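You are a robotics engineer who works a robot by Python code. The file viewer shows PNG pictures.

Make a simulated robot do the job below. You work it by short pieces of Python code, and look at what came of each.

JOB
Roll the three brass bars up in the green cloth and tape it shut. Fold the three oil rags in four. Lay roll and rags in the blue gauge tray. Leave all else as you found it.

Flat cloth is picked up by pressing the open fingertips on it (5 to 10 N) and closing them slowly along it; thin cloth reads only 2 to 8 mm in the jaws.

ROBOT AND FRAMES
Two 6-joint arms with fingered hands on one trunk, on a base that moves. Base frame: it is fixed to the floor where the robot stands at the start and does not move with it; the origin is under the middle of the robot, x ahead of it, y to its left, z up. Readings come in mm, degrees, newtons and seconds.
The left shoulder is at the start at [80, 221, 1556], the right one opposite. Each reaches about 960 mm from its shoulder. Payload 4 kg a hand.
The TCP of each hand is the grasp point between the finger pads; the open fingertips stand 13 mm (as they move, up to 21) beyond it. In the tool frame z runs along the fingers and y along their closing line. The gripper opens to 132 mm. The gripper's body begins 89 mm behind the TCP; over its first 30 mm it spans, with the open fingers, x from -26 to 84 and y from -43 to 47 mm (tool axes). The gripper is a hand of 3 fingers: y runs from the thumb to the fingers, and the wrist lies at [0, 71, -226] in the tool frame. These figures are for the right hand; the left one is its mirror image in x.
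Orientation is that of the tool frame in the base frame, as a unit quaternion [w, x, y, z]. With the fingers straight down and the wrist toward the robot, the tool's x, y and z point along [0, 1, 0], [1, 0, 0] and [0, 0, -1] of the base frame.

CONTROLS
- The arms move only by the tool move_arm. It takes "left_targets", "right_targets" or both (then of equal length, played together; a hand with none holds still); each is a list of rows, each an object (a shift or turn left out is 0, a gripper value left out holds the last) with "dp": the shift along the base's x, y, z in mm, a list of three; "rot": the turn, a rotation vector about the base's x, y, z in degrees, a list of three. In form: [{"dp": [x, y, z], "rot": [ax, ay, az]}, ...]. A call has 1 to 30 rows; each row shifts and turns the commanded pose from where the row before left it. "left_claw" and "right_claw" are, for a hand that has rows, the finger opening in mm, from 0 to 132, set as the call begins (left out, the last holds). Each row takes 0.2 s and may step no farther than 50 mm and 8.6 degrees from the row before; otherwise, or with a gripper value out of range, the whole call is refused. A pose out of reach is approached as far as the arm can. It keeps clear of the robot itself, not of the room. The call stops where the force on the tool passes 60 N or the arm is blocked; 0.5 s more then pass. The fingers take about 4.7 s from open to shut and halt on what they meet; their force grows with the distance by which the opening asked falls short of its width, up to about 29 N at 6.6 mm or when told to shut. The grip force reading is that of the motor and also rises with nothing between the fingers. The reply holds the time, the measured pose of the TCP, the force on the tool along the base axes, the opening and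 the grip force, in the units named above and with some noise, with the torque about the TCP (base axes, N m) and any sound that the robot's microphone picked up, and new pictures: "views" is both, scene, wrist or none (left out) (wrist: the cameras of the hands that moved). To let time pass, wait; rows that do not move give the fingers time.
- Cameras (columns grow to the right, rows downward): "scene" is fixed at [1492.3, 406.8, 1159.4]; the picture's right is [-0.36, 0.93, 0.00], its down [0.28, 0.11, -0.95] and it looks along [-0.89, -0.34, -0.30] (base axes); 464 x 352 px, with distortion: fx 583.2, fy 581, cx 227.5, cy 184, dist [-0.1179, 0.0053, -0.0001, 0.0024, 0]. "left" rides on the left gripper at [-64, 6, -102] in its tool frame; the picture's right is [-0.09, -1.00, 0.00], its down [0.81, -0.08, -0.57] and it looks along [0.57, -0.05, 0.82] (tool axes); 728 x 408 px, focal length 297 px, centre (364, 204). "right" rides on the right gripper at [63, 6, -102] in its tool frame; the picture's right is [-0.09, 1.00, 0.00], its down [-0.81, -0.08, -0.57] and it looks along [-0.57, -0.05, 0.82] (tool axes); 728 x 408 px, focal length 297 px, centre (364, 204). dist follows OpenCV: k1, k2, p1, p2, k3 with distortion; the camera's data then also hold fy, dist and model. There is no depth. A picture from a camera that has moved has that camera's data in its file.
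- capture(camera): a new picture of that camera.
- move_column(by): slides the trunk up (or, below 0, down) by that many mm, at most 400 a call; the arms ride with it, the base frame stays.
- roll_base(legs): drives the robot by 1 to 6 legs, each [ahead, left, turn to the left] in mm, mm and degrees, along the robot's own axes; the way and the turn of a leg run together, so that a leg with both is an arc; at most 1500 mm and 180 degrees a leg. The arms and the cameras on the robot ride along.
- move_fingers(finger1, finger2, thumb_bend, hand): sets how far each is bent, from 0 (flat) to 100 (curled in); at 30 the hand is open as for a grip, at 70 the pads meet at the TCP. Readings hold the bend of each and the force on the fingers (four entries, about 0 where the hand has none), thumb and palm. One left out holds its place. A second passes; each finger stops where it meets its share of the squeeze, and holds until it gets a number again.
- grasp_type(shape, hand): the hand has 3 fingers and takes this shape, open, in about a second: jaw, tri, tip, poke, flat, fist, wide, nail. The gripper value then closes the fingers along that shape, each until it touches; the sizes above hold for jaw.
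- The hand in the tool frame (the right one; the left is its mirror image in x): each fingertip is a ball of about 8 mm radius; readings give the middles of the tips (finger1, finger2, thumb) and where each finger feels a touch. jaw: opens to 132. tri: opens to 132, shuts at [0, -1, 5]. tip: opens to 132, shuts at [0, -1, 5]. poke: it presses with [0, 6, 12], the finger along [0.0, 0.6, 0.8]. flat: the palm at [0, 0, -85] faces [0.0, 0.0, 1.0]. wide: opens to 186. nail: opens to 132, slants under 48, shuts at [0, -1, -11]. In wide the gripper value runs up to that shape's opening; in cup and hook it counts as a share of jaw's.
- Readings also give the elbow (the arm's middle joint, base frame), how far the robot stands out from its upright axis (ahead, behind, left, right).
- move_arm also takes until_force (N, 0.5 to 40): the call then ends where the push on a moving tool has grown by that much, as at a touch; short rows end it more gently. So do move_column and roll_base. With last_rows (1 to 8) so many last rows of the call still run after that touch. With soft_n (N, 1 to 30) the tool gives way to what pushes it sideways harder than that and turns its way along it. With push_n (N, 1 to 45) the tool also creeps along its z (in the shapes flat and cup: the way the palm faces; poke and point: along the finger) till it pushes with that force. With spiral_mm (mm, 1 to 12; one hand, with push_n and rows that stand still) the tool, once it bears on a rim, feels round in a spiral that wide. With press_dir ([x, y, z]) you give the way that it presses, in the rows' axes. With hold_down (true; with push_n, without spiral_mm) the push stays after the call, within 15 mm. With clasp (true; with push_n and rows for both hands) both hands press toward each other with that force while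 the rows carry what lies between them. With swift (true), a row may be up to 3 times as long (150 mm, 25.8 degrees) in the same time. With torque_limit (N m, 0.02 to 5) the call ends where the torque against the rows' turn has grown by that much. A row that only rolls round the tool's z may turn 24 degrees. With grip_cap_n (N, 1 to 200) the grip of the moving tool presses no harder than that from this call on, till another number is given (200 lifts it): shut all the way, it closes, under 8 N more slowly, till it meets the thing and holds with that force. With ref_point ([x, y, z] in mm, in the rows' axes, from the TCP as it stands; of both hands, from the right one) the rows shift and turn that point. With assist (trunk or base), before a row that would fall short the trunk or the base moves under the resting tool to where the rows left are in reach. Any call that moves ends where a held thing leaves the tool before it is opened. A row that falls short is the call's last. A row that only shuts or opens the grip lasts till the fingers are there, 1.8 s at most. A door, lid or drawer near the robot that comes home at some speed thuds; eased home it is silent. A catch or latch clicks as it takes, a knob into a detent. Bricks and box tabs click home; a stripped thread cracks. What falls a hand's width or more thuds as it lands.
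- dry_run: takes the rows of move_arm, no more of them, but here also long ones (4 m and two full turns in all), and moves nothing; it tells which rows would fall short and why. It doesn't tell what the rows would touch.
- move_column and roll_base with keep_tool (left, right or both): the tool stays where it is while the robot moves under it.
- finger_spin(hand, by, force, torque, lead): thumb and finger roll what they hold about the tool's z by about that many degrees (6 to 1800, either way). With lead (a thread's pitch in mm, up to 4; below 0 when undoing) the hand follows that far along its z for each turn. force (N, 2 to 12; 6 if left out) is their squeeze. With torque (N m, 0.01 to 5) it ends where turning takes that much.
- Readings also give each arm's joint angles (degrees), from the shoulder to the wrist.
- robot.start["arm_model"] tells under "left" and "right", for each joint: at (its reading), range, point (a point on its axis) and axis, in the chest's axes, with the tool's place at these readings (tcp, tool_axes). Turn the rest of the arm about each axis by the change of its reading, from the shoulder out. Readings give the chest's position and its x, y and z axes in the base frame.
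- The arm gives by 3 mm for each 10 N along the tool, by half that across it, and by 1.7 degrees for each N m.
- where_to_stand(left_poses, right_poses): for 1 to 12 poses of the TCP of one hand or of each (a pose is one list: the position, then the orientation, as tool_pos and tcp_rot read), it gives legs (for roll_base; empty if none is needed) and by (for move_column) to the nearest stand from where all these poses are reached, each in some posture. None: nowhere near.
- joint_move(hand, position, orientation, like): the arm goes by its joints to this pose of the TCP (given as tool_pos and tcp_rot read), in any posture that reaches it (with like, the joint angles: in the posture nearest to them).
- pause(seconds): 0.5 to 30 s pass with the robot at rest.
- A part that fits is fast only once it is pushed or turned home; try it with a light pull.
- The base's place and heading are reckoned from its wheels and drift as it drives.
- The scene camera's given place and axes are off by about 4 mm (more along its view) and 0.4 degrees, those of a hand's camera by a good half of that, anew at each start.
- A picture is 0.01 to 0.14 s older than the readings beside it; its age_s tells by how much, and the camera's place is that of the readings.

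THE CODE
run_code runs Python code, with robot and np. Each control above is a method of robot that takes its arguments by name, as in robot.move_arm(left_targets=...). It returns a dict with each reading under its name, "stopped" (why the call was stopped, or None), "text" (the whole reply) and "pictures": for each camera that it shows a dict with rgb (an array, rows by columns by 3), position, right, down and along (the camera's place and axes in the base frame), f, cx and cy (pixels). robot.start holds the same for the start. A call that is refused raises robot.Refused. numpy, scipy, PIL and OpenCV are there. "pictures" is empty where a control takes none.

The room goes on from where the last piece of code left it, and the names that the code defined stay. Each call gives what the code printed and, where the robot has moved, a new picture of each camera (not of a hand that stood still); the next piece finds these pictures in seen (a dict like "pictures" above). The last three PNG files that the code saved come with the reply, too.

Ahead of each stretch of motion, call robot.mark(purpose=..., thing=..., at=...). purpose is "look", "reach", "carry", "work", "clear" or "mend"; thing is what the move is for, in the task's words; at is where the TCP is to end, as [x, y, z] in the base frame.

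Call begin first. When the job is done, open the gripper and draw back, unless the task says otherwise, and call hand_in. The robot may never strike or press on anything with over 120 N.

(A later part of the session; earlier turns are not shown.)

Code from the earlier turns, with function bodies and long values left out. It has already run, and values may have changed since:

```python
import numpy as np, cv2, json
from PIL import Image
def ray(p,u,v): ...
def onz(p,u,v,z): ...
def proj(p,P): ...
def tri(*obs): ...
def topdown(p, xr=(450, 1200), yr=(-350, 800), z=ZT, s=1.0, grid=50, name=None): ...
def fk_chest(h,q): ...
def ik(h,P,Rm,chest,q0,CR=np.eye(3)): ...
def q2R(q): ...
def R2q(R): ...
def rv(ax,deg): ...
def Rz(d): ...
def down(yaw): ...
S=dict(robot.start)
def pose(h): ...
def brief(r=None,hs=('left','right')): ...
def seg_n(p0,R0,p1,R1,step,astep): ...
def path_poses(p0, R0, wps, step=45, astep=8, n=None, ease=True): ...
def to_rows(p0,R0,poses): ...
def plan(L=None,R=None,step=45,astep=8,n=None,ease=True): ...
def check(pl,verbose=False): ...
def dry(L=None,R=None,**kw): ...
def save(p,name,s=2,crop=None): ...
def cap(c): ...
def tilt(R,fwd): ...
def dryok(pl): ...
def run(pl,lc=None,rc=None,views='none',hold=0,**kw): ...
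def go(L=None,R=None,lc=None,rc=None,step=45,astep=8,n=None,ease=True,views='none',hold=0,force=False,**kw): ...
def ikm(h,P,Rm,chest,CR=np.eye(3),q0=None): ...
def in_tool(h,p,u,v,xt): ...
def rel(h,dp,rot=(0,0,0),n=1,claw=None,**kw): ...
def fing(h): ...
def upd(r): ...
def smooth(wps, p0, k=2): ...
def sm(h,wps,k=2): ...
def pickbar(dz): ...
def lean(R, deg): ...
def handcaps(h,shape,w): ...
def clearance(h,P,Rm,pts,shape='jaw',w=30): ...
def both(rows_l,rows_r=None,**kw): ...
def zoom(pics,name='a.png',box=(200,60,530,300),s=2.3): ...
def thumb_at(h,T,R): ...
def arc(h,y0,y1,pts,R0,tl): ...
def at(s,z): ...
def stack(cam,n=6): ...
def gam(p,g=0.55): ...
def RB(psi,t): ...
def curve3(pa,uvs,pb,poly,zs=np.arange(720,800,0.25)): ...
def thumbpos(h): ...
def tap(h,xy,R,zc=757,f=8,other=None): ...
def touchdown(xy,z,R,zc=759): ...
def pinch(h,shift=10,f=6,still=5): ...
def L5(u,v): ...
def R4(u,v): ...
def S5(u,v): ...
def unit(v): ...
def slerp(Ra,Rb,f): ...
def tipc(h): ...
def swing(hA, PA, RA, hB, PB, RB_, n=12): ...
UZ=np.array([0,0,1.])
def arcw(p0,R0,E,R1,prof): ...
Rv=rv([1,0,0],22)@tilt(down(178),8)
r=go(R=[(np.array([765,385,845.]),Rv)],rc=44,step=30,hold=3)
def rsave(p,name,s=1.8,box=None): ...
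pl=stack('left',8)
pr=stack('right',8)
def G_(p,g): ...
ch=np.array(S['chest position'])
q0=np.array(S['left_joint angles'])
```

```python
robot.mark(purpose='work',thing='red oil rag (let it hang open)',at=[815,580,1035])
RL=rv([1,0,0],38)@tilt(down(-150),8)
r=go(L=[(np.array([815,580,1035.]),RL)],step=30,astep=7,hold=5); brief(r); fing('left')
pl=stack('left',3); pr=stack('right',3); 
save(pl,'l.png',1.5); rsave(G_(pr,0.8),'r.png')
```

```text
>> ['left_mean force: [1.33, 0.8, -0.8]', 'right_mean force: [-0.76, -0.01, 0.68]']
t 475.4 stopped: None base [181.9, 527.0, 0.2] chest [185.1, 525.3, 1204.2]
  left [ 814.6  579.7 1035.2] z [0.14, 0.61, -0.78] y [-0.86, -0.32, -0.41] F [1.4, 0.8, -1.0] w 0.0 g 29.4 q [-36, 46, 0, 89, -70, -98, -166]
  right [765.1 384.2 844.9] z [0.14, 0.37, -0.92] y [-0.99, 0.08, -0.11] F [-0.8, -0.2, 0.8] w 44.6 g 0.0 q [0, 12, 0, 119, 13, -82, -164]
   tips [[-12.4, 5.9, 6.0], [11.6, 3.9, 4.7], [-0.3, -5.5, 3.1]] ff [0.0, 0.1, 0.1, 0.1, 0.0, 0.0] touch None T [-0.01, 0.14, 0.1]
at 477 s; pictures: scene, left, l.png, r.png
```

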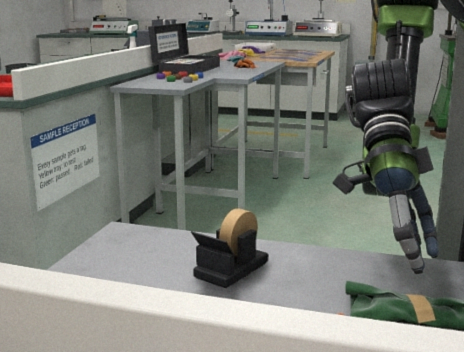

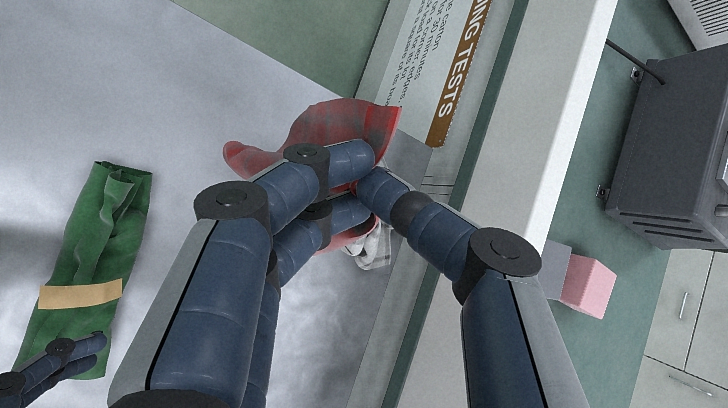

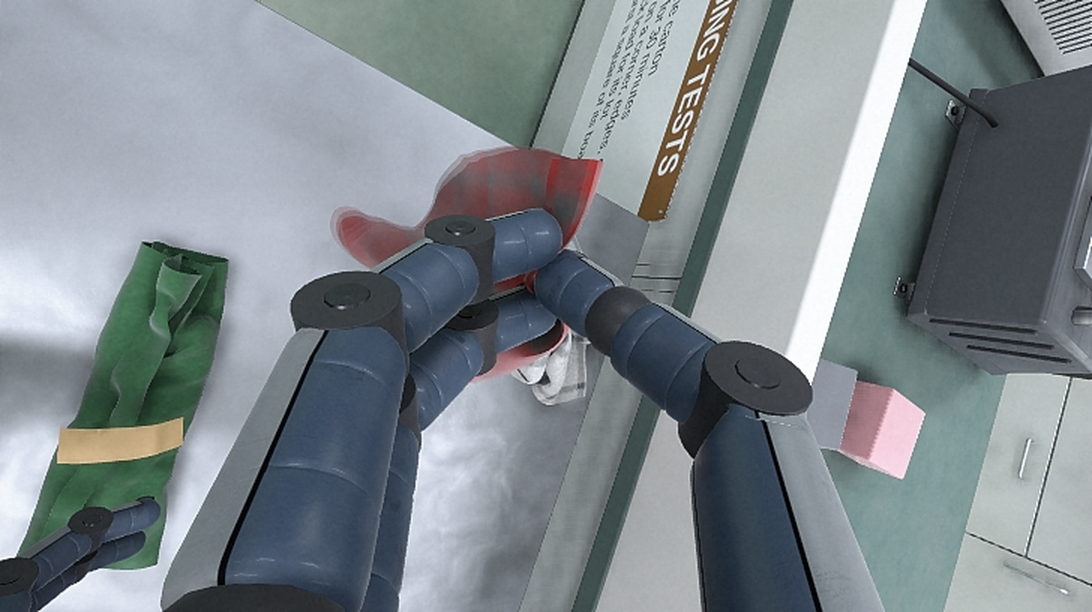

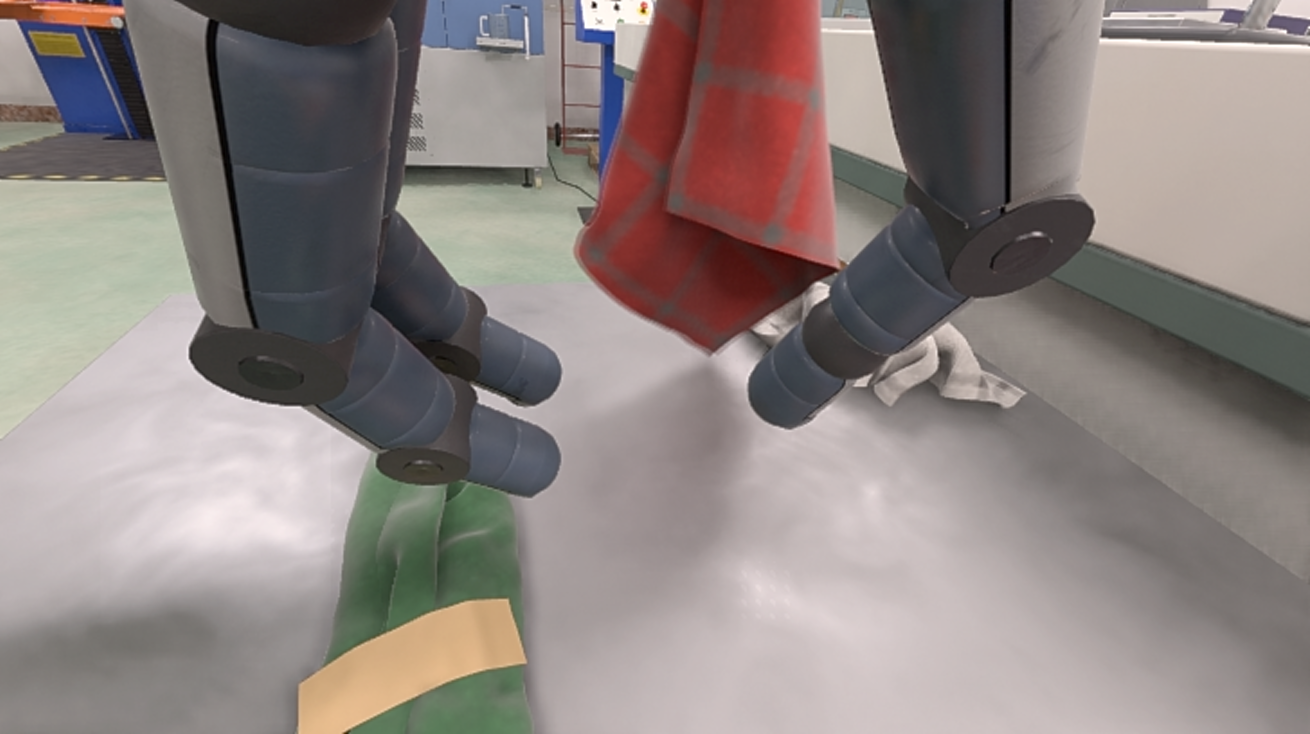

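```python
V1=stack('right',6); pl=stack('left',4)
rsave(G_(V1,0.7),'r.png',4.6,(250,190,420,408))
zoom([G_(pl,0.7)],'l.png',(210,80,420,290),4.5)
def ony(p,u,v,y):
    o,d=ray(p,u,v); return o+d*(y-o[1])/d[1]
for y in (520,540,560): 
    P=ony(V1,728-668/1.8,408-210/1.8,y); print(P, np.linalg.norm(P-tipc('left')))
ch=np.array(S['chest position']); q0=np.array(S['right_joint angles'])
for P,yw,t in [((720,540,870),90,55),((790,540,850),90,55),((790,540,850),90,70),((790,540,850),100,70),((790,540,850),90,80)]:
    R=tilt(down(yw),t); q,e=ikm('right',np.array(P,float),R,ch,q0=q0); print(P,yw,t,q.round(),round(e,1))
```

```text
[794.3 520.  849. ] 194.20976565592352
[798.7 540.  843.3] 193.83053474599458
[803.2 560.  837.6] 195.77431344720512
(720, 540, 870) 90 55 [ -48.   10.    0.  113.  -69. -107.  -54.] 0.0
(790, 540, 850) 90 55 [ -42.   16.    0.  101.  -65. -100.  -50.] 0.0
(790, 540, 850) 90 70 [-44.  11.   0. 100. -74. -91. -34.] 0.0
(790, 540, 850) 100 70 [-44.  10.   0.  99. -79. -87. -40.] 0.0
(790, 540, 850) 90 80 [-45.   9.   0.  96. -81. -88. -22.] 0.0
at 479 s; pictures: r.png, l.png
```

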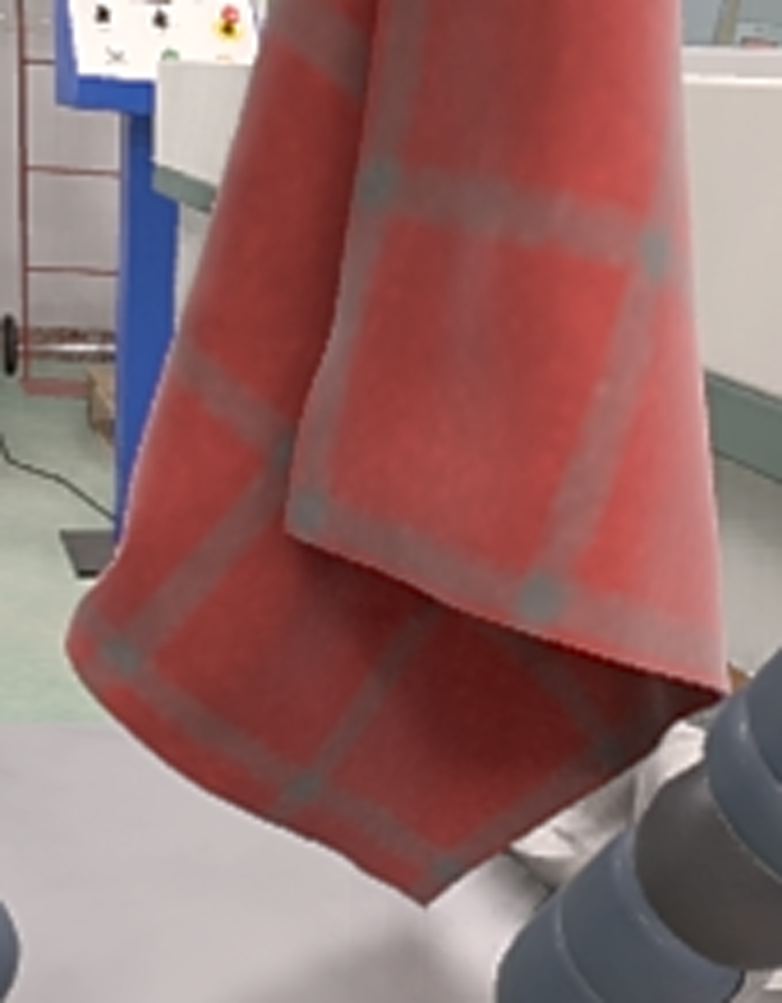

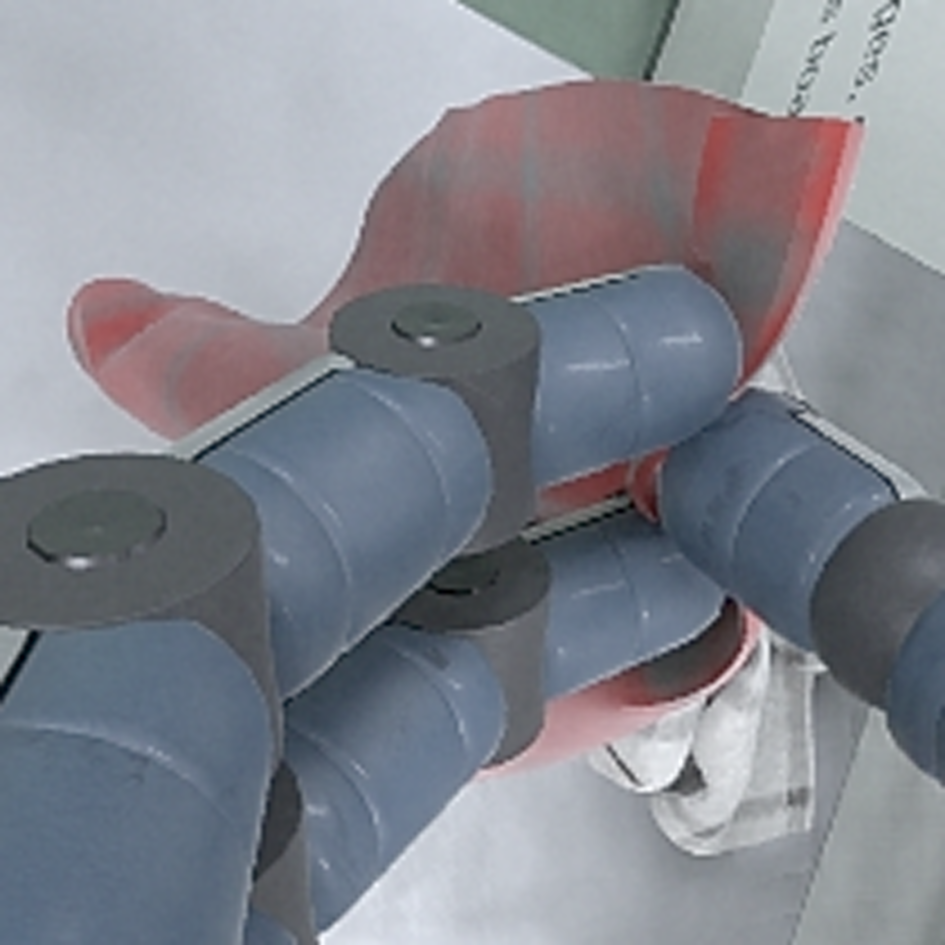

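```python
print(S['left_elbow'],S['right_elbow'])
robot.mark(purpose='reach',thing='red oil rag (neighbouring corner)',at=[725,520,882])
RG=tilt(down(95),66)
R0=pose('right')[1]
W=[(np.array([725,440,860.]),slerp(R0,RG,0.5)),(np.array([725,520,882.]),RG)]
r=go(R=W,rc=30,step=35,hold=2); brief(r,['right'])
V2=stack('right',4); pl=stack('left',3)
save(G_(V2,0.8),'r.png',1.8); save(pl,'l.png',1.5)
```

```text
[501.0, 576.0, 969.0] [380.0, 306.0, 846.0]
DRY: ['right hand would fall short: row 9, 10, 11, 12, 13 (row 9: the arm would meet the other arm; short by 10.0 mm and 5.0 degrees; the last pose is in reach with the trunk moved by 100.0 mm; with assist the robot looks for a place from which the rows are in reach)']
Traceback (most recent call last):
  File "code165", line 6, in <module>
    r=go(R=W,rc=30,step=35,hold=2); brief(r,['right'])
  File "code9", line 28, in go
    if not dryok(pl) and not force: check(pl); raise RuntimeError('IK')
                                               ^^^^^^^^^^^^^^^^^^^^^^^^
RuntimeError: IK
at 479 s; pictures: scene
```

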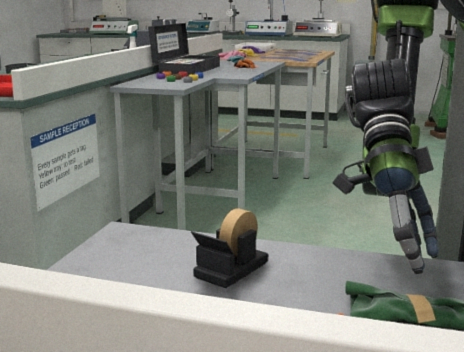

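```python
def dry(L=None,R=None,step=35):
    pl=plan(L,R,step); rows={h:to_rows(*pose(h),ps) for h,ps in pl.items()}
    t=robot.dry_run(**{h+'_targets':r[:30] for h,r in rows.items()})['text']
    return len(next(iter(rows.values()))),[l[:200] for l in t.split('\n') if 'short' in l]
Pg=np.array([808,530,862.])
for az in (20,30,40,50):
  for t in (55,70,80):
    RG=Rz(az)@tilt(down(90),t); pre=Pg-RG[:,2]*75
    print(az,t,pre.round(),dry(R=[(pre,RG),(Pg,RG)]))
```

```text
20 55 [750. 509. 905.] (12, ['right hand would fall short: row 7, 8, 9, 10, 11, 12 (row 7: the arm would meet the other arm; short by 12.0 mm and 6.0 degrees; the last pose is in reach with the trunk moved by 100.0 mm; with assist'])
20 70 [742. 506. 888.] (13, ['right hand would fall short: row 10, 11, 12, 13 (row 10: the arm would meet the other arm; short by 13.0 mm and 8.0 degrees; the last pose is in reach with the trunk moved by 50.0 mm; with assist the '])
20 80 [739. 505. 875.] (14, ['right hand would fall short: row 11, 12, 13, 14 (row 11: the arm would meet the other arm; short by 7.0 mm and 4.0 degrees; another posture of the arm reaches the last pose; with assist the robot look'])
30 55 [755. 499. 905.] (11, ['right hand would fall short: row 7, 8, 9, 10, 11 (row 7: the arm would meet the other arm; short by 5.0 mm and 2.0 degrees; the last pose is in reach with the trunk moved by 100.0 mm; with assist the '])
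30 70 [747. 495. 888.] (12, ['right hand would fall short: row 11, 12 (row 11: the arm would meet the other arm; short by 27.0 mm and 0.0 degrees; the last pose is in reach with the trunk moved by 50.0 mm; with assist the robot lo'])
30 80 [744. 493. 875.] (13, [])
40 55 [761. 491. 905.] (10, ['right hand would fall short: row 8, 9, 10 (row 8: the arm would meet the other arm; short by 19.0 mm and 2.0 degrees; the last pose is in reach with the trunk moved by 50.0 mm; with assist the robot l'])
40 70 [754. 485. 888.] (12, [])
40 80 [751. 483. 875.] (12, [])
50 55 [769. 483. 905.] (9, [])
50 70 [763. 476. 888.] (11, [])
50 80 [761. 473. 875.] (12, [])
at 479 s; pictures: scene
```

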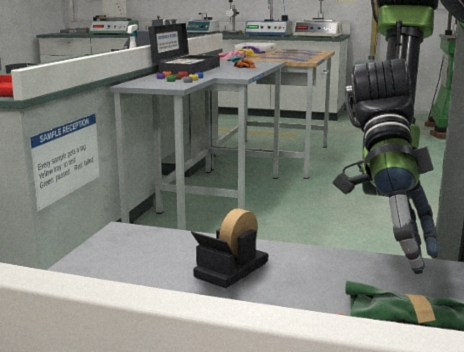

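```python
RG=Rz(35)@tilt(down(90),80)
robot.mark(purpose='reach',thing='red oil rag (neighbouring corner)',at=[735,490,878])
r=go(R=[(np.array([735,490,878.]),RG)],rc=30,step=35,hold=2); brief(r,['right'])
V2=stack('right',4); pl=stack('left',3)
Image.fromarray(np.ascontiguousarray(np.rot90(cv2.resize(G_(V2,0.8)['rgb'],None,fx=1.8,fy=1.8,interpolation=cv2.INTER_CUBIC),2))).save('r.png'); save(pl,'l.png',1.5)
```

```text
>> ['left_mean force: [1.39, 0.73, -0.79]', 'right_mean force: [-0.6, -2.99, 0.53]']
t 481.4 stopped: None base [181.9, 527.0, 0.2] chest [184.3, 525.4, 1204.2]
  right [735.3 490.6 878.7] z [0.81, 0.56, -0.17] y [-0.57, 0.82, -0.0] F [-0.3, -3.1, 0.3] w 30.1 g 0.2 q [-25, -15, 0, 126, -50, -41, -50]
at 481 s; pictures: scene, right, r.png, l.png
```

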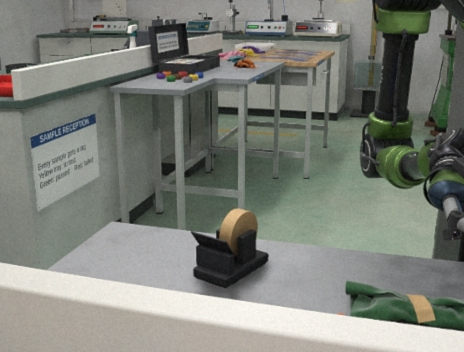

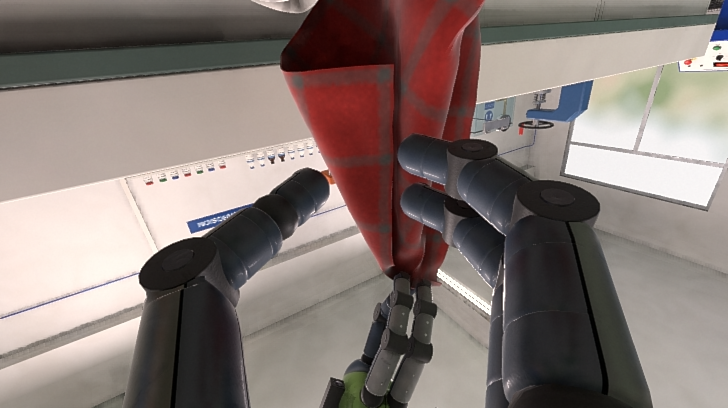

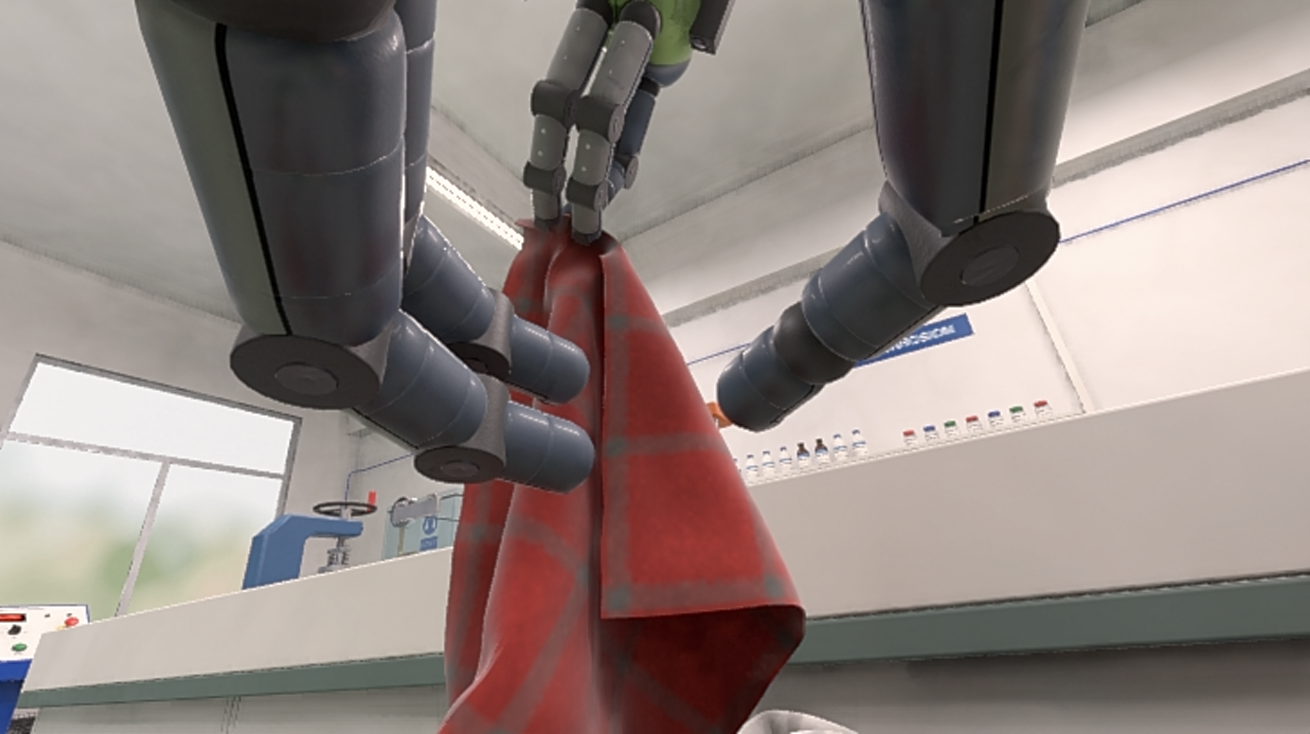

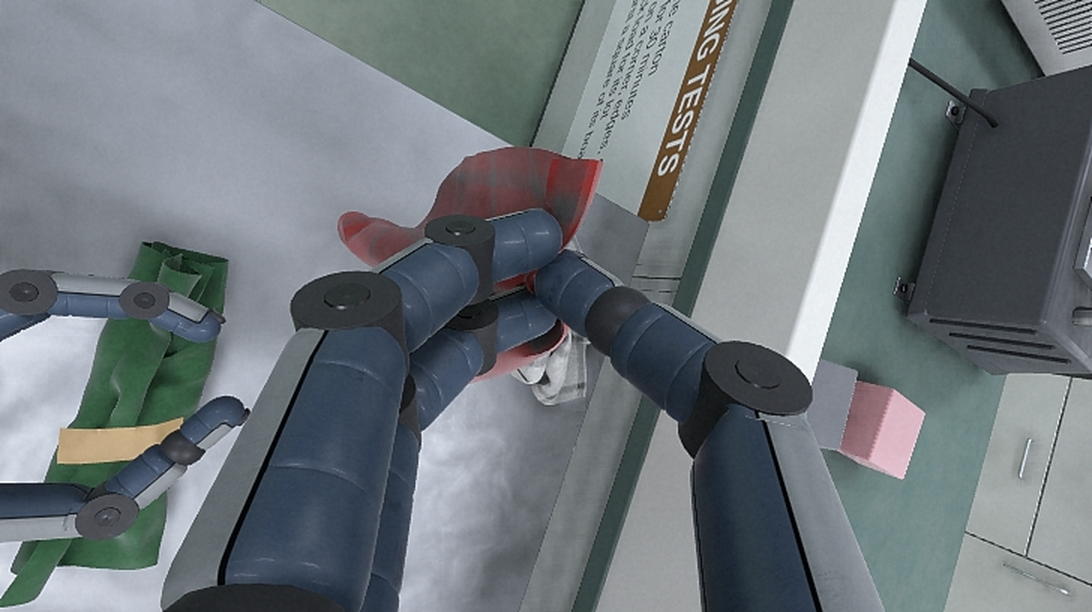

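```python
a=lambda x,y:(V1,420-x/4.6-.5,408-y/4.6-.5); b=lambda x,y:(V2,728-x/1.8-.5,408-y/1.8-.5)
pts={'D':((287,533),(602,617)),'d00':((310,510),(621,598)),'d01':((545,597),(773,588)),'d10':((378,185),(617,447)),'d11':((655,255),(725,447)),'pl':((283,455),(580,575)),'bend':((727,695),(800,640))}
T={k:tri(a(*v[0]),b(*v[1])) for k,v in pts.items()}
for k,v in T.items(): print(k,v)
print(unit(T['d01'][0]-T['d00'][0]),np.linalg.norm(T['d01'][0]-T['d00'][0]),unit(T['d10'][0]-T['d00'][0]),np.linalg.norm(T['d10'][0]-T['d00'][0]))
V2=stack('right',8); rsave(G_(V2,0.55),'r.png',4,(270,0,500,290))
```

```text
D (array([803.8, 564. , 836.7]), [0.1, 0.1])
d00 (array([806.9, 557.7, 842.7]), [0.6, 0.6])
d01 (array([840.7, 513.4, 840.9]), [0.2, 0.2])
d10 (array([814. , 560.5, 900.5]), [0.2, 0.2])
d11 (array([853.4, 528.6, 897.9]), [2.8, 2.8])
pl (array([803.1, 572.6, 850.9]), [0.7, 0.7])
bend (array([887.1, 523.7, 819.8]), [1.0, 1.0])
[ 0.6 -0.8 -0. ] 55.750964117224115 [0.1 0.  1. ] 58.301715240634174
at 481 s; pictures: r.png
```

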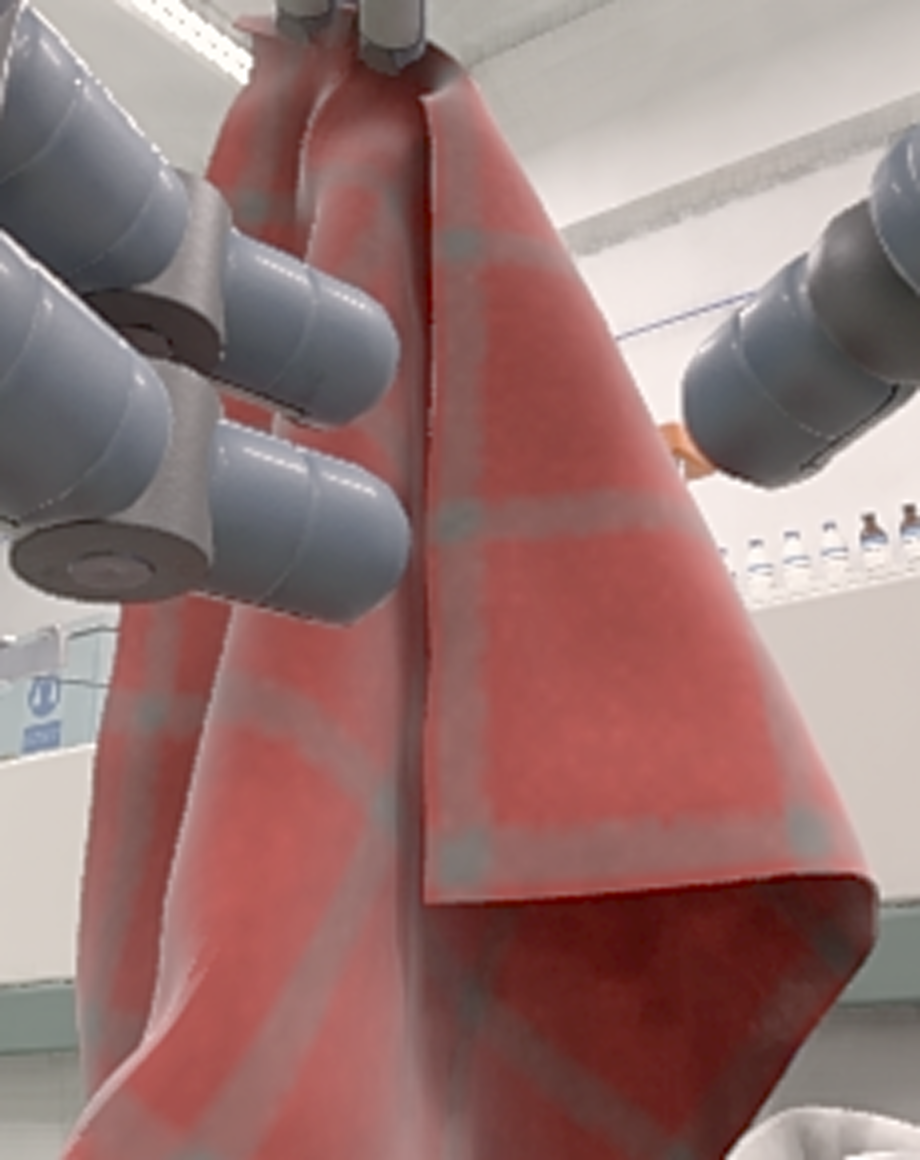

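```python
print(S['right_fingertips'] if 'right_fingertips' in S else [k for k in S if k.startswith('right')])
E=T['D'][0]+np.array([2,0,20.])
for az in (25,30):
  for t in (84,90):
    RG=Rz(az)@tilt(down(90),t); f=Rz(az)@[1,0,0]; l=Rz(az)@[0,1,0]
    fp=[(-25,12,0),(20,10,0),(20,-15,2),(0,-42,10)]
    W=[(E+f*a_+l*(b_-43)+UZ*c_-RG[:,2]*5,RG) for a_,b_,c_ in fp]
    print(az,t,W[1][0].round(),dry(R=W,step=20))
```

```text
[[11.8, 21.9, 4.8], [-11.5, 23.2, 4.3], [0.1, -22.4, 4.1]]
25 84 [833. 540. 857.] (10, [])
25 90 [833. 540. 857.] (10, [])
30 84 [835. 543. 857.] (10, [])
30 90 [835. 543. 857.] (10, [])
at 481 s; pictures: scene
```

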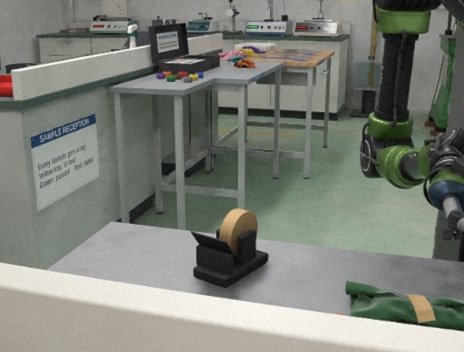

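```python
r=upd(robot.move_fingers(finger1=80,finger2=80,thumb_bend=30,hand='right')); fing('right')
print([l for l in r['text'].split('\n') if l.startswith('right_f') or 'bend' in l])
V3=stack('right',3); rsave(G_(V3,0.7),'r.png'); pl=stack('left',3); zoom([pl],'l.png',(0,140,280,400),3.5)
```

```text
tips [[12.3, -7.0, -8.1], [-12.2, -8.2, -7.8], [0.2, -74.9, 4.4]] ff [0.1, 0.0, 0.0, 0.0, 0.1, 0.0] touch None T [0.1, -0.17, 0.28]
['left_bend: [71.0, 72.0, 71.0]', 'right_ft_force: [-0.5, -3.1, 0.2]', 'right_bend: [80.0, 80.0, 31.0]', 'right_finger forces: [0.1, 0.0, 0.0, 0.0, 0.1, 0.0]', 'right_fingertips: [[12.3, -7.0, -8.1], [-12.2, -8.2, -7.8], [0.2, -74.9, 4.4]]']
at 483 s; pictures: scene, right, r.png, l.png
```

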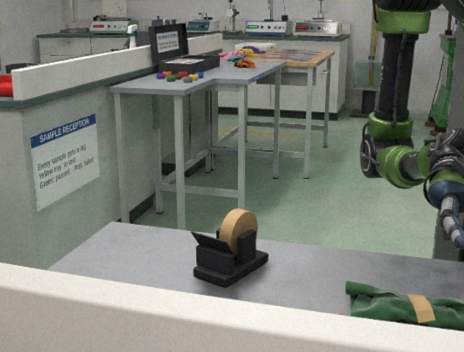

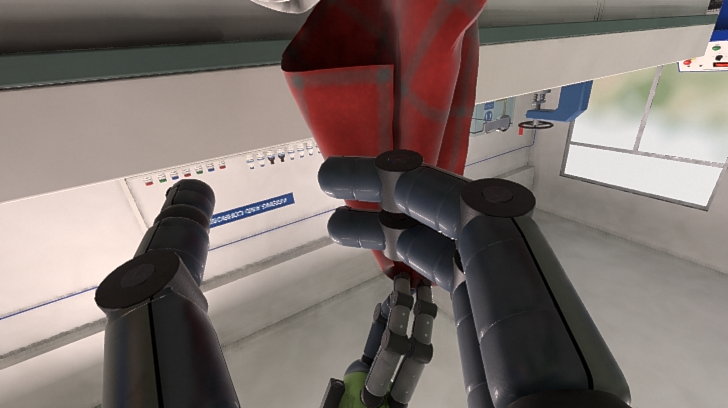

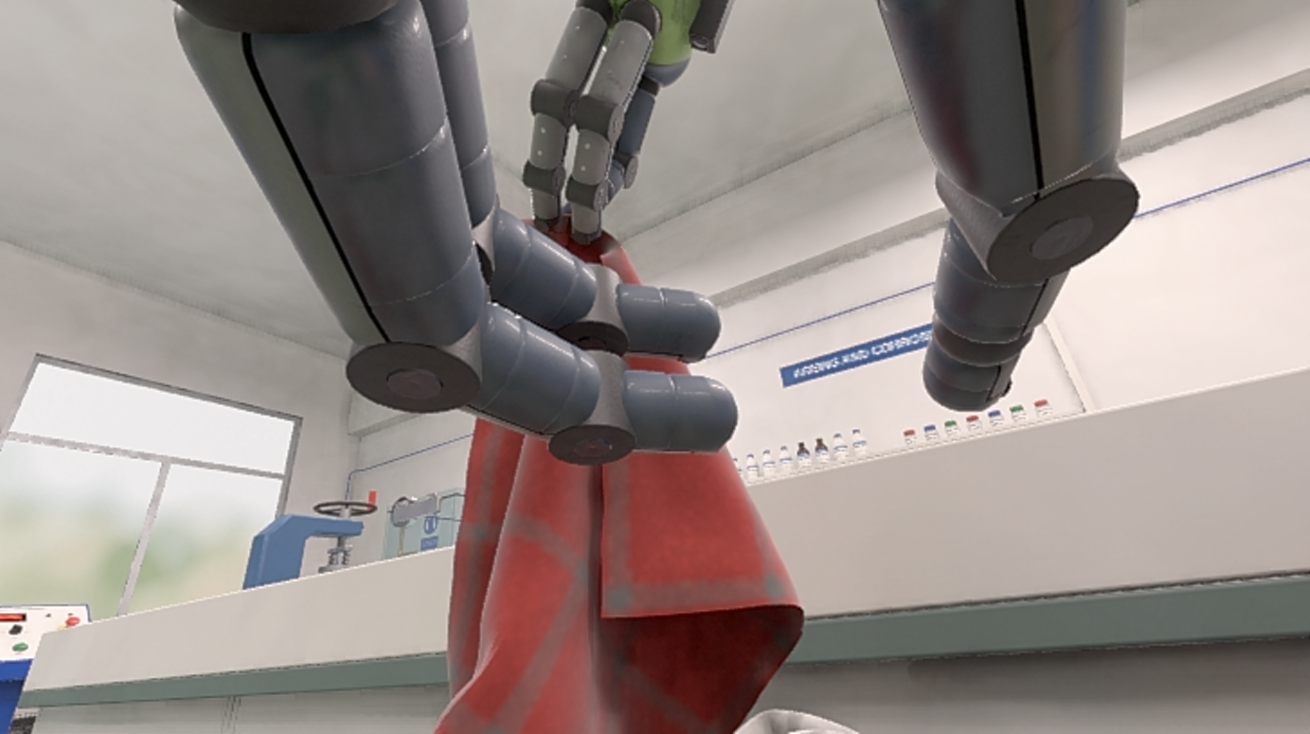

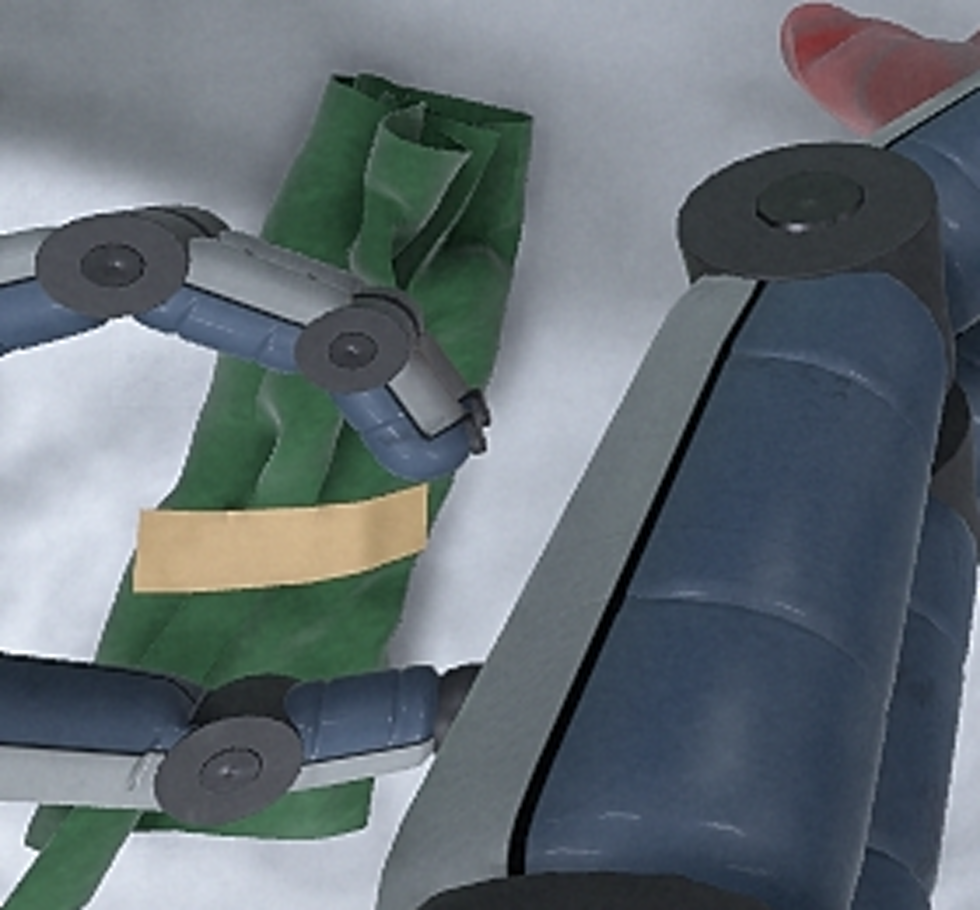

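```python
r=upd(robot.grasp_type(shape='wide',hand='right')); fing('right')
r=upd(robot.move_fingers(finger1=80,finger2=80,hand='right')); fing('right')
tips=np.array(S['right_fingertips']); hk=tips[:2].mean(0); print(hk,tips[2])
RG=Rz(26)@tilt(down(90),86); fv=Rz(37)@[1,0,0]; lv=Rz(37)@[0,1,0]
def hookP(f_,l_,z_=0,R=None): 
    R=RG if R is None else R
    return (E+fv*f_+lv*l_+UZ*z_-R@hk,R)
robot.mark(purpose='reach',thing='red oil rag (neighbouring corner)',at=hookP(22,14)[0].tolist())
r=go(R=[hookP(-35,14,2),hookP(22,14,2)],step=16,hold=2); brief(r,['right'])
V3=stack('right',3); rsave(G_(V3,0.65),'r.png'); pl=stack('left',3); zoom([G_(pl,.8)],'l.png',(150,60,430,320),3.5)
```

```text
tips [[11.2, 95.6, -7.4], [-12.5, 97.8, -8.0], [-0.4, -102.4, -13.3]] ff [0.1, 0.0, 0.0, 0.1, 0.0, 0.0] touch None T [0.07, -0.13, 0.26]
   tips [[12.0, 23.1, 10.6], [-12.2, 23.7, 10.5], [-0.4, -102.4, -13.3]] ff [0.0, 0.1, 0.0, 0.1, 0.0, 0.0] touch None T [0.1, -0.16, 0.28]
[-0.1 23.4 10.6] [  -0.4 -102.4  -13.3]
  >> ['left_mean force: [1.33, 0.8, -0.82]', 'right_mean force: [0.11, -2.74, 0.75]']
t 487.4 stopped: None base [181.9, 527.0, 0.2] chest [184.7, 525.7, 1204.2]
  right [815.3 562.8 859.1] z [0.9, 0.44, -0.07] y [-0.44, 0.9, 0.0] F [0.0, -2.8, 0.9] w 79.7 g 0.0 q [-35, 1, 0, 103, -74, -52, -23]
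at 488 s; pictures: scene, right, r.png, l.png
```

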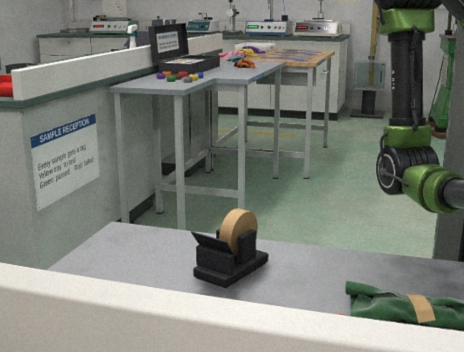

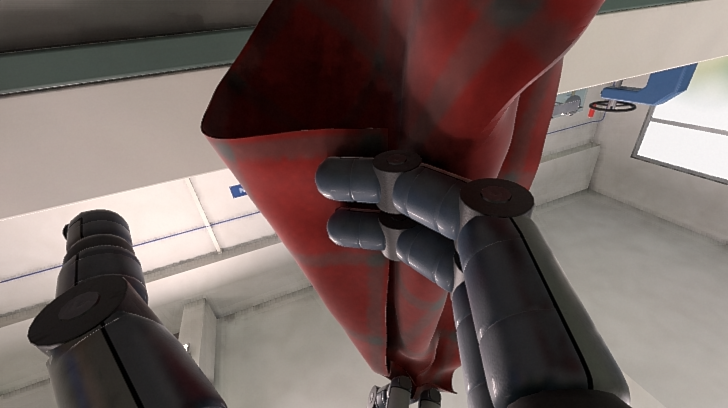

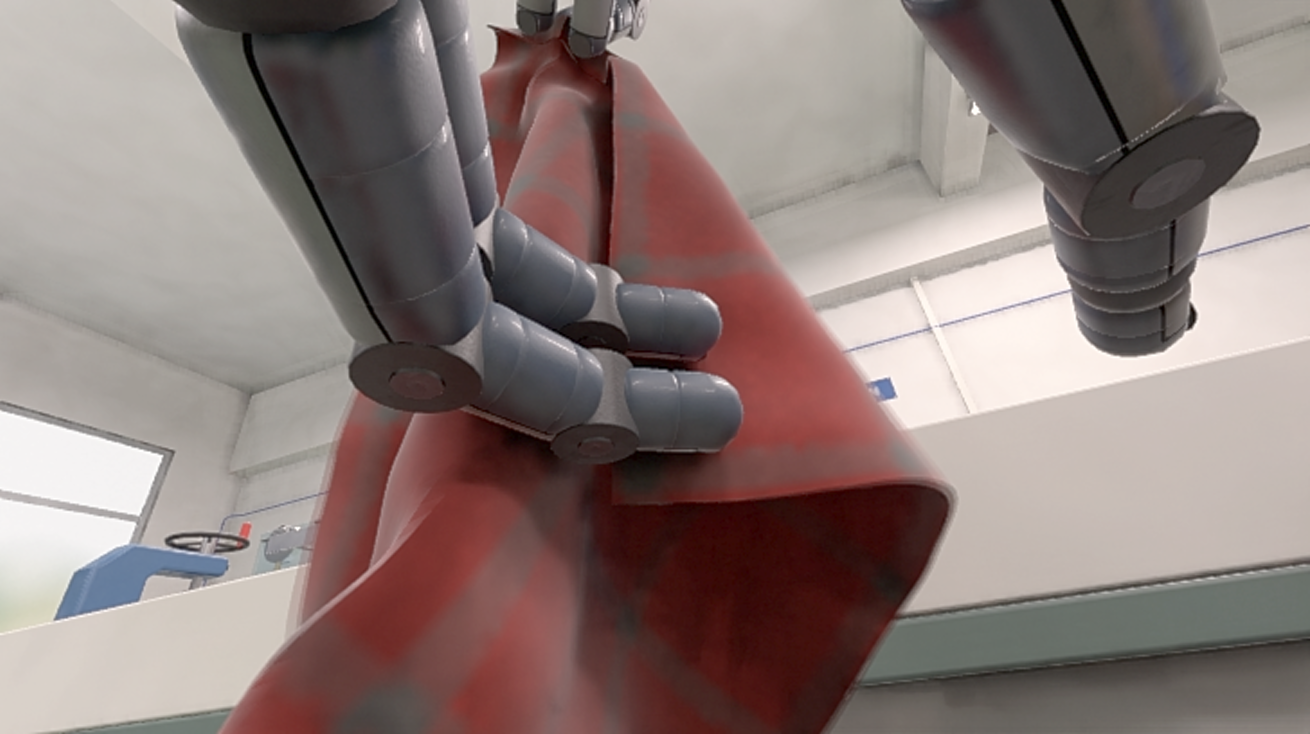

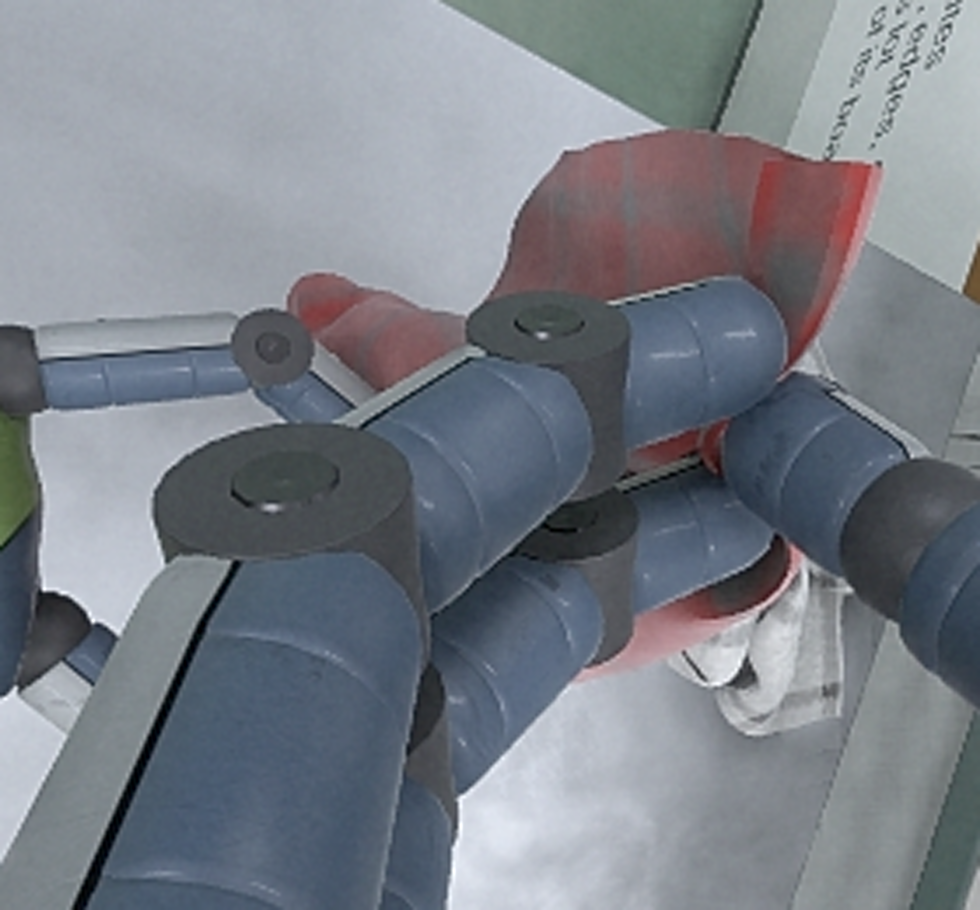

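```python
hk=np.array(S['right_fingertips'])[:2].mean(0); print(hk)
p,R=pose('right'); q=p+R@hk-E; print(q@fv,q@lv,q[2])
robot.mark(purpose='reach',thing='red oil rag (neighbouring corner)',at=hookP(22,15)[0].tolist())
r=go(R=[hookP(-6,0,2),hookP(-2,15,2),hookP(24,15,3)],step=12,hold=2); brief(r,['right'])
V3=stack('right',3); rsave(G_(V3,0.6),'r.png'); pl=stack('left',3); zoom([G_(pl,.8)],'l.png',(150,60,430,320),3.5)
```

```text
[ 0.  -8.4 -8.8]
-3.3219775252273034 -13.292863837108724 3.0365885742294267
  >> ['left_mean force: [1.33, 0.79, -0.81]', 'right_mean force: [-0.18, -2.65, 0.97]']
t 489.8 stopped: None base [181.9, 527.0, 0.2] chest [184.8, 525.9, 1204.2]
  right [819.9 602.5 858.7] z [0.9, 0.44, -0.07] y [-0.44, 0.9, 0.0] F [-0.3, -2.9, 0.8] w 79.7 g 0.1 q [-39, 6, 0, 98, -77, -55, -20]
at 491 s; pictures: scene, right, r.png, l.png
```

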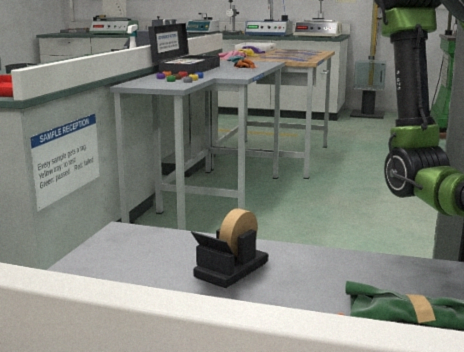

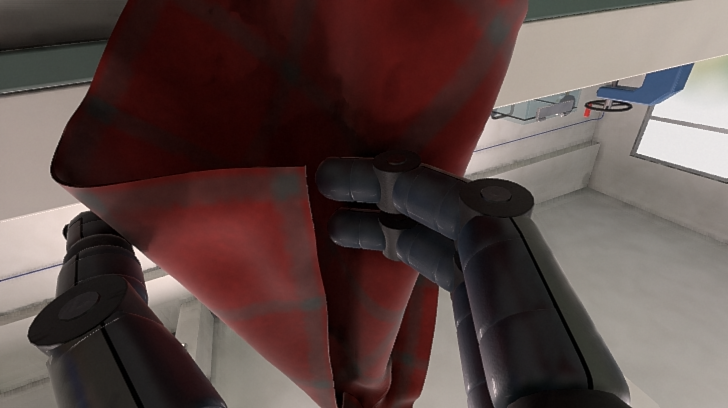

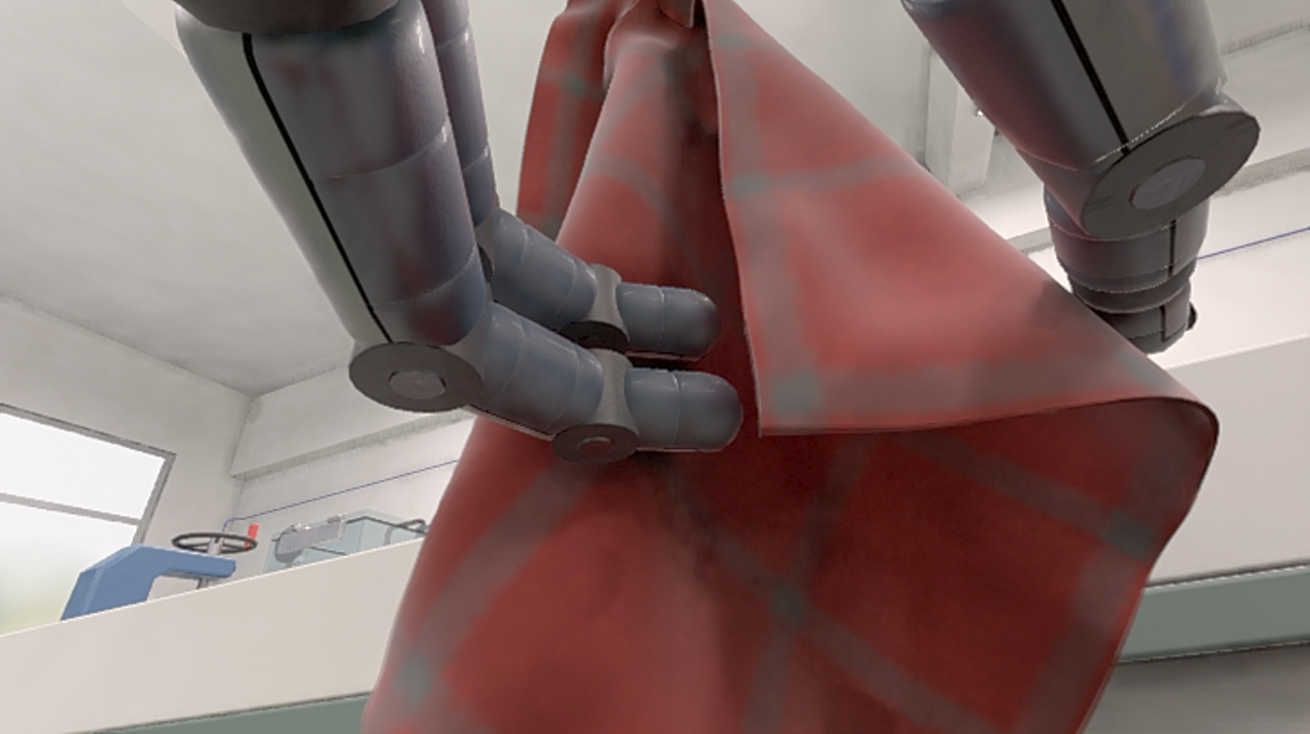

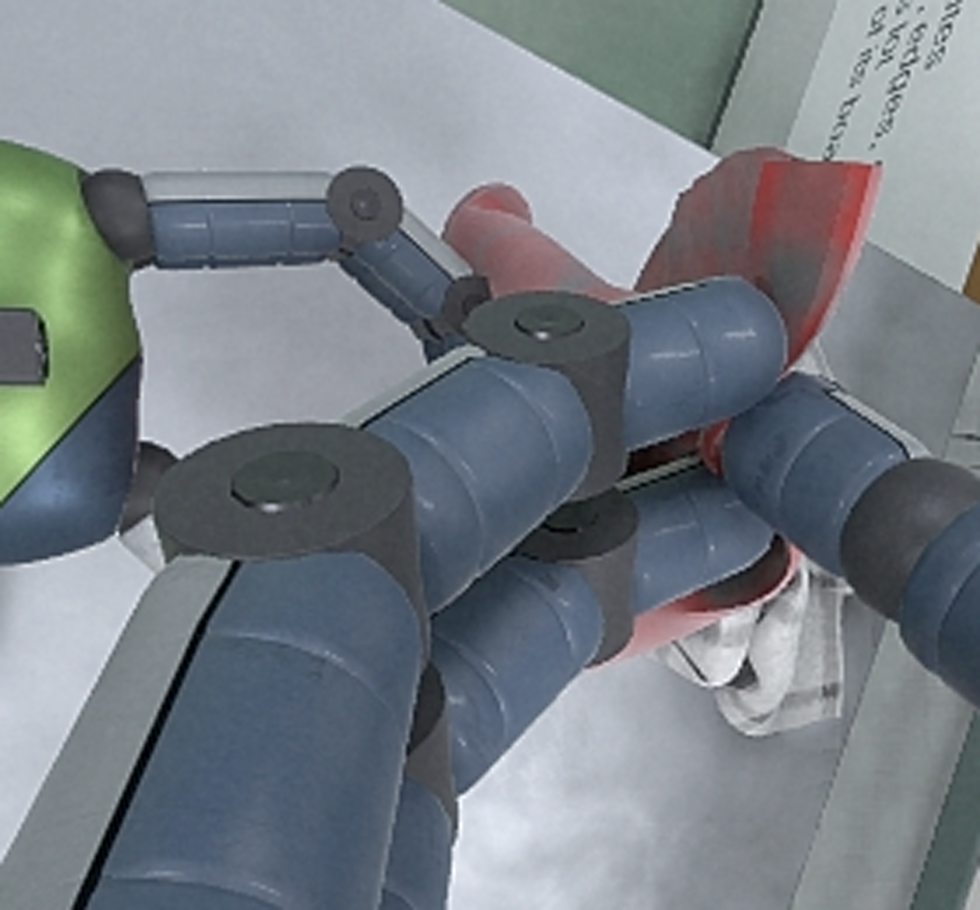

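```python
Dn=onz(V3,728-762/1.8-.5,408-435/1.8-.5,836.5); q=Dn-E; print(Dn,q@fv,q@lv)
robot.mark(purpose='work',thing='red oil rag (swing the flap out)',at=hookP(2,-40,7)[0].tolist())
r=go(R=[hookP(24,-14,3),hookP(14,-29,5),hookP(2,-40,7)],step=10,hold=2); brief(r,['right'])
V4=stack('right',3); rsave(G_(V4,0.6),'r.png'); pl=stack('left',3); zoom([G_(pl,.8)],'l.png',(150,90,430,350),3.5)
```

```text
[802.2 576.8 836.5] 4.812670119279572 12.448152814686265
STOPPED stopped in row 4 (right hand): the held thing left the tool; the commanded pose is now the measured one
t 491.7 stopped: stopped in row 4 (right hand): the held thing left the tool; the commanded pose is now the measured one base [181.9, 527.0, 0.2] chest [184.9, 525.7, 1204.2]
  right [836.  579.7 859.5] z [0.9, 0.44, -0.07] y [-0.44, 0.9, 0.0] F [0.0, -2.5, 0.3] w 79.7 g 0.1 q [-35, 5, 0, 98, -75, -52, -22]
at 494 s; pictures: scene, right, r.png, l.png
```

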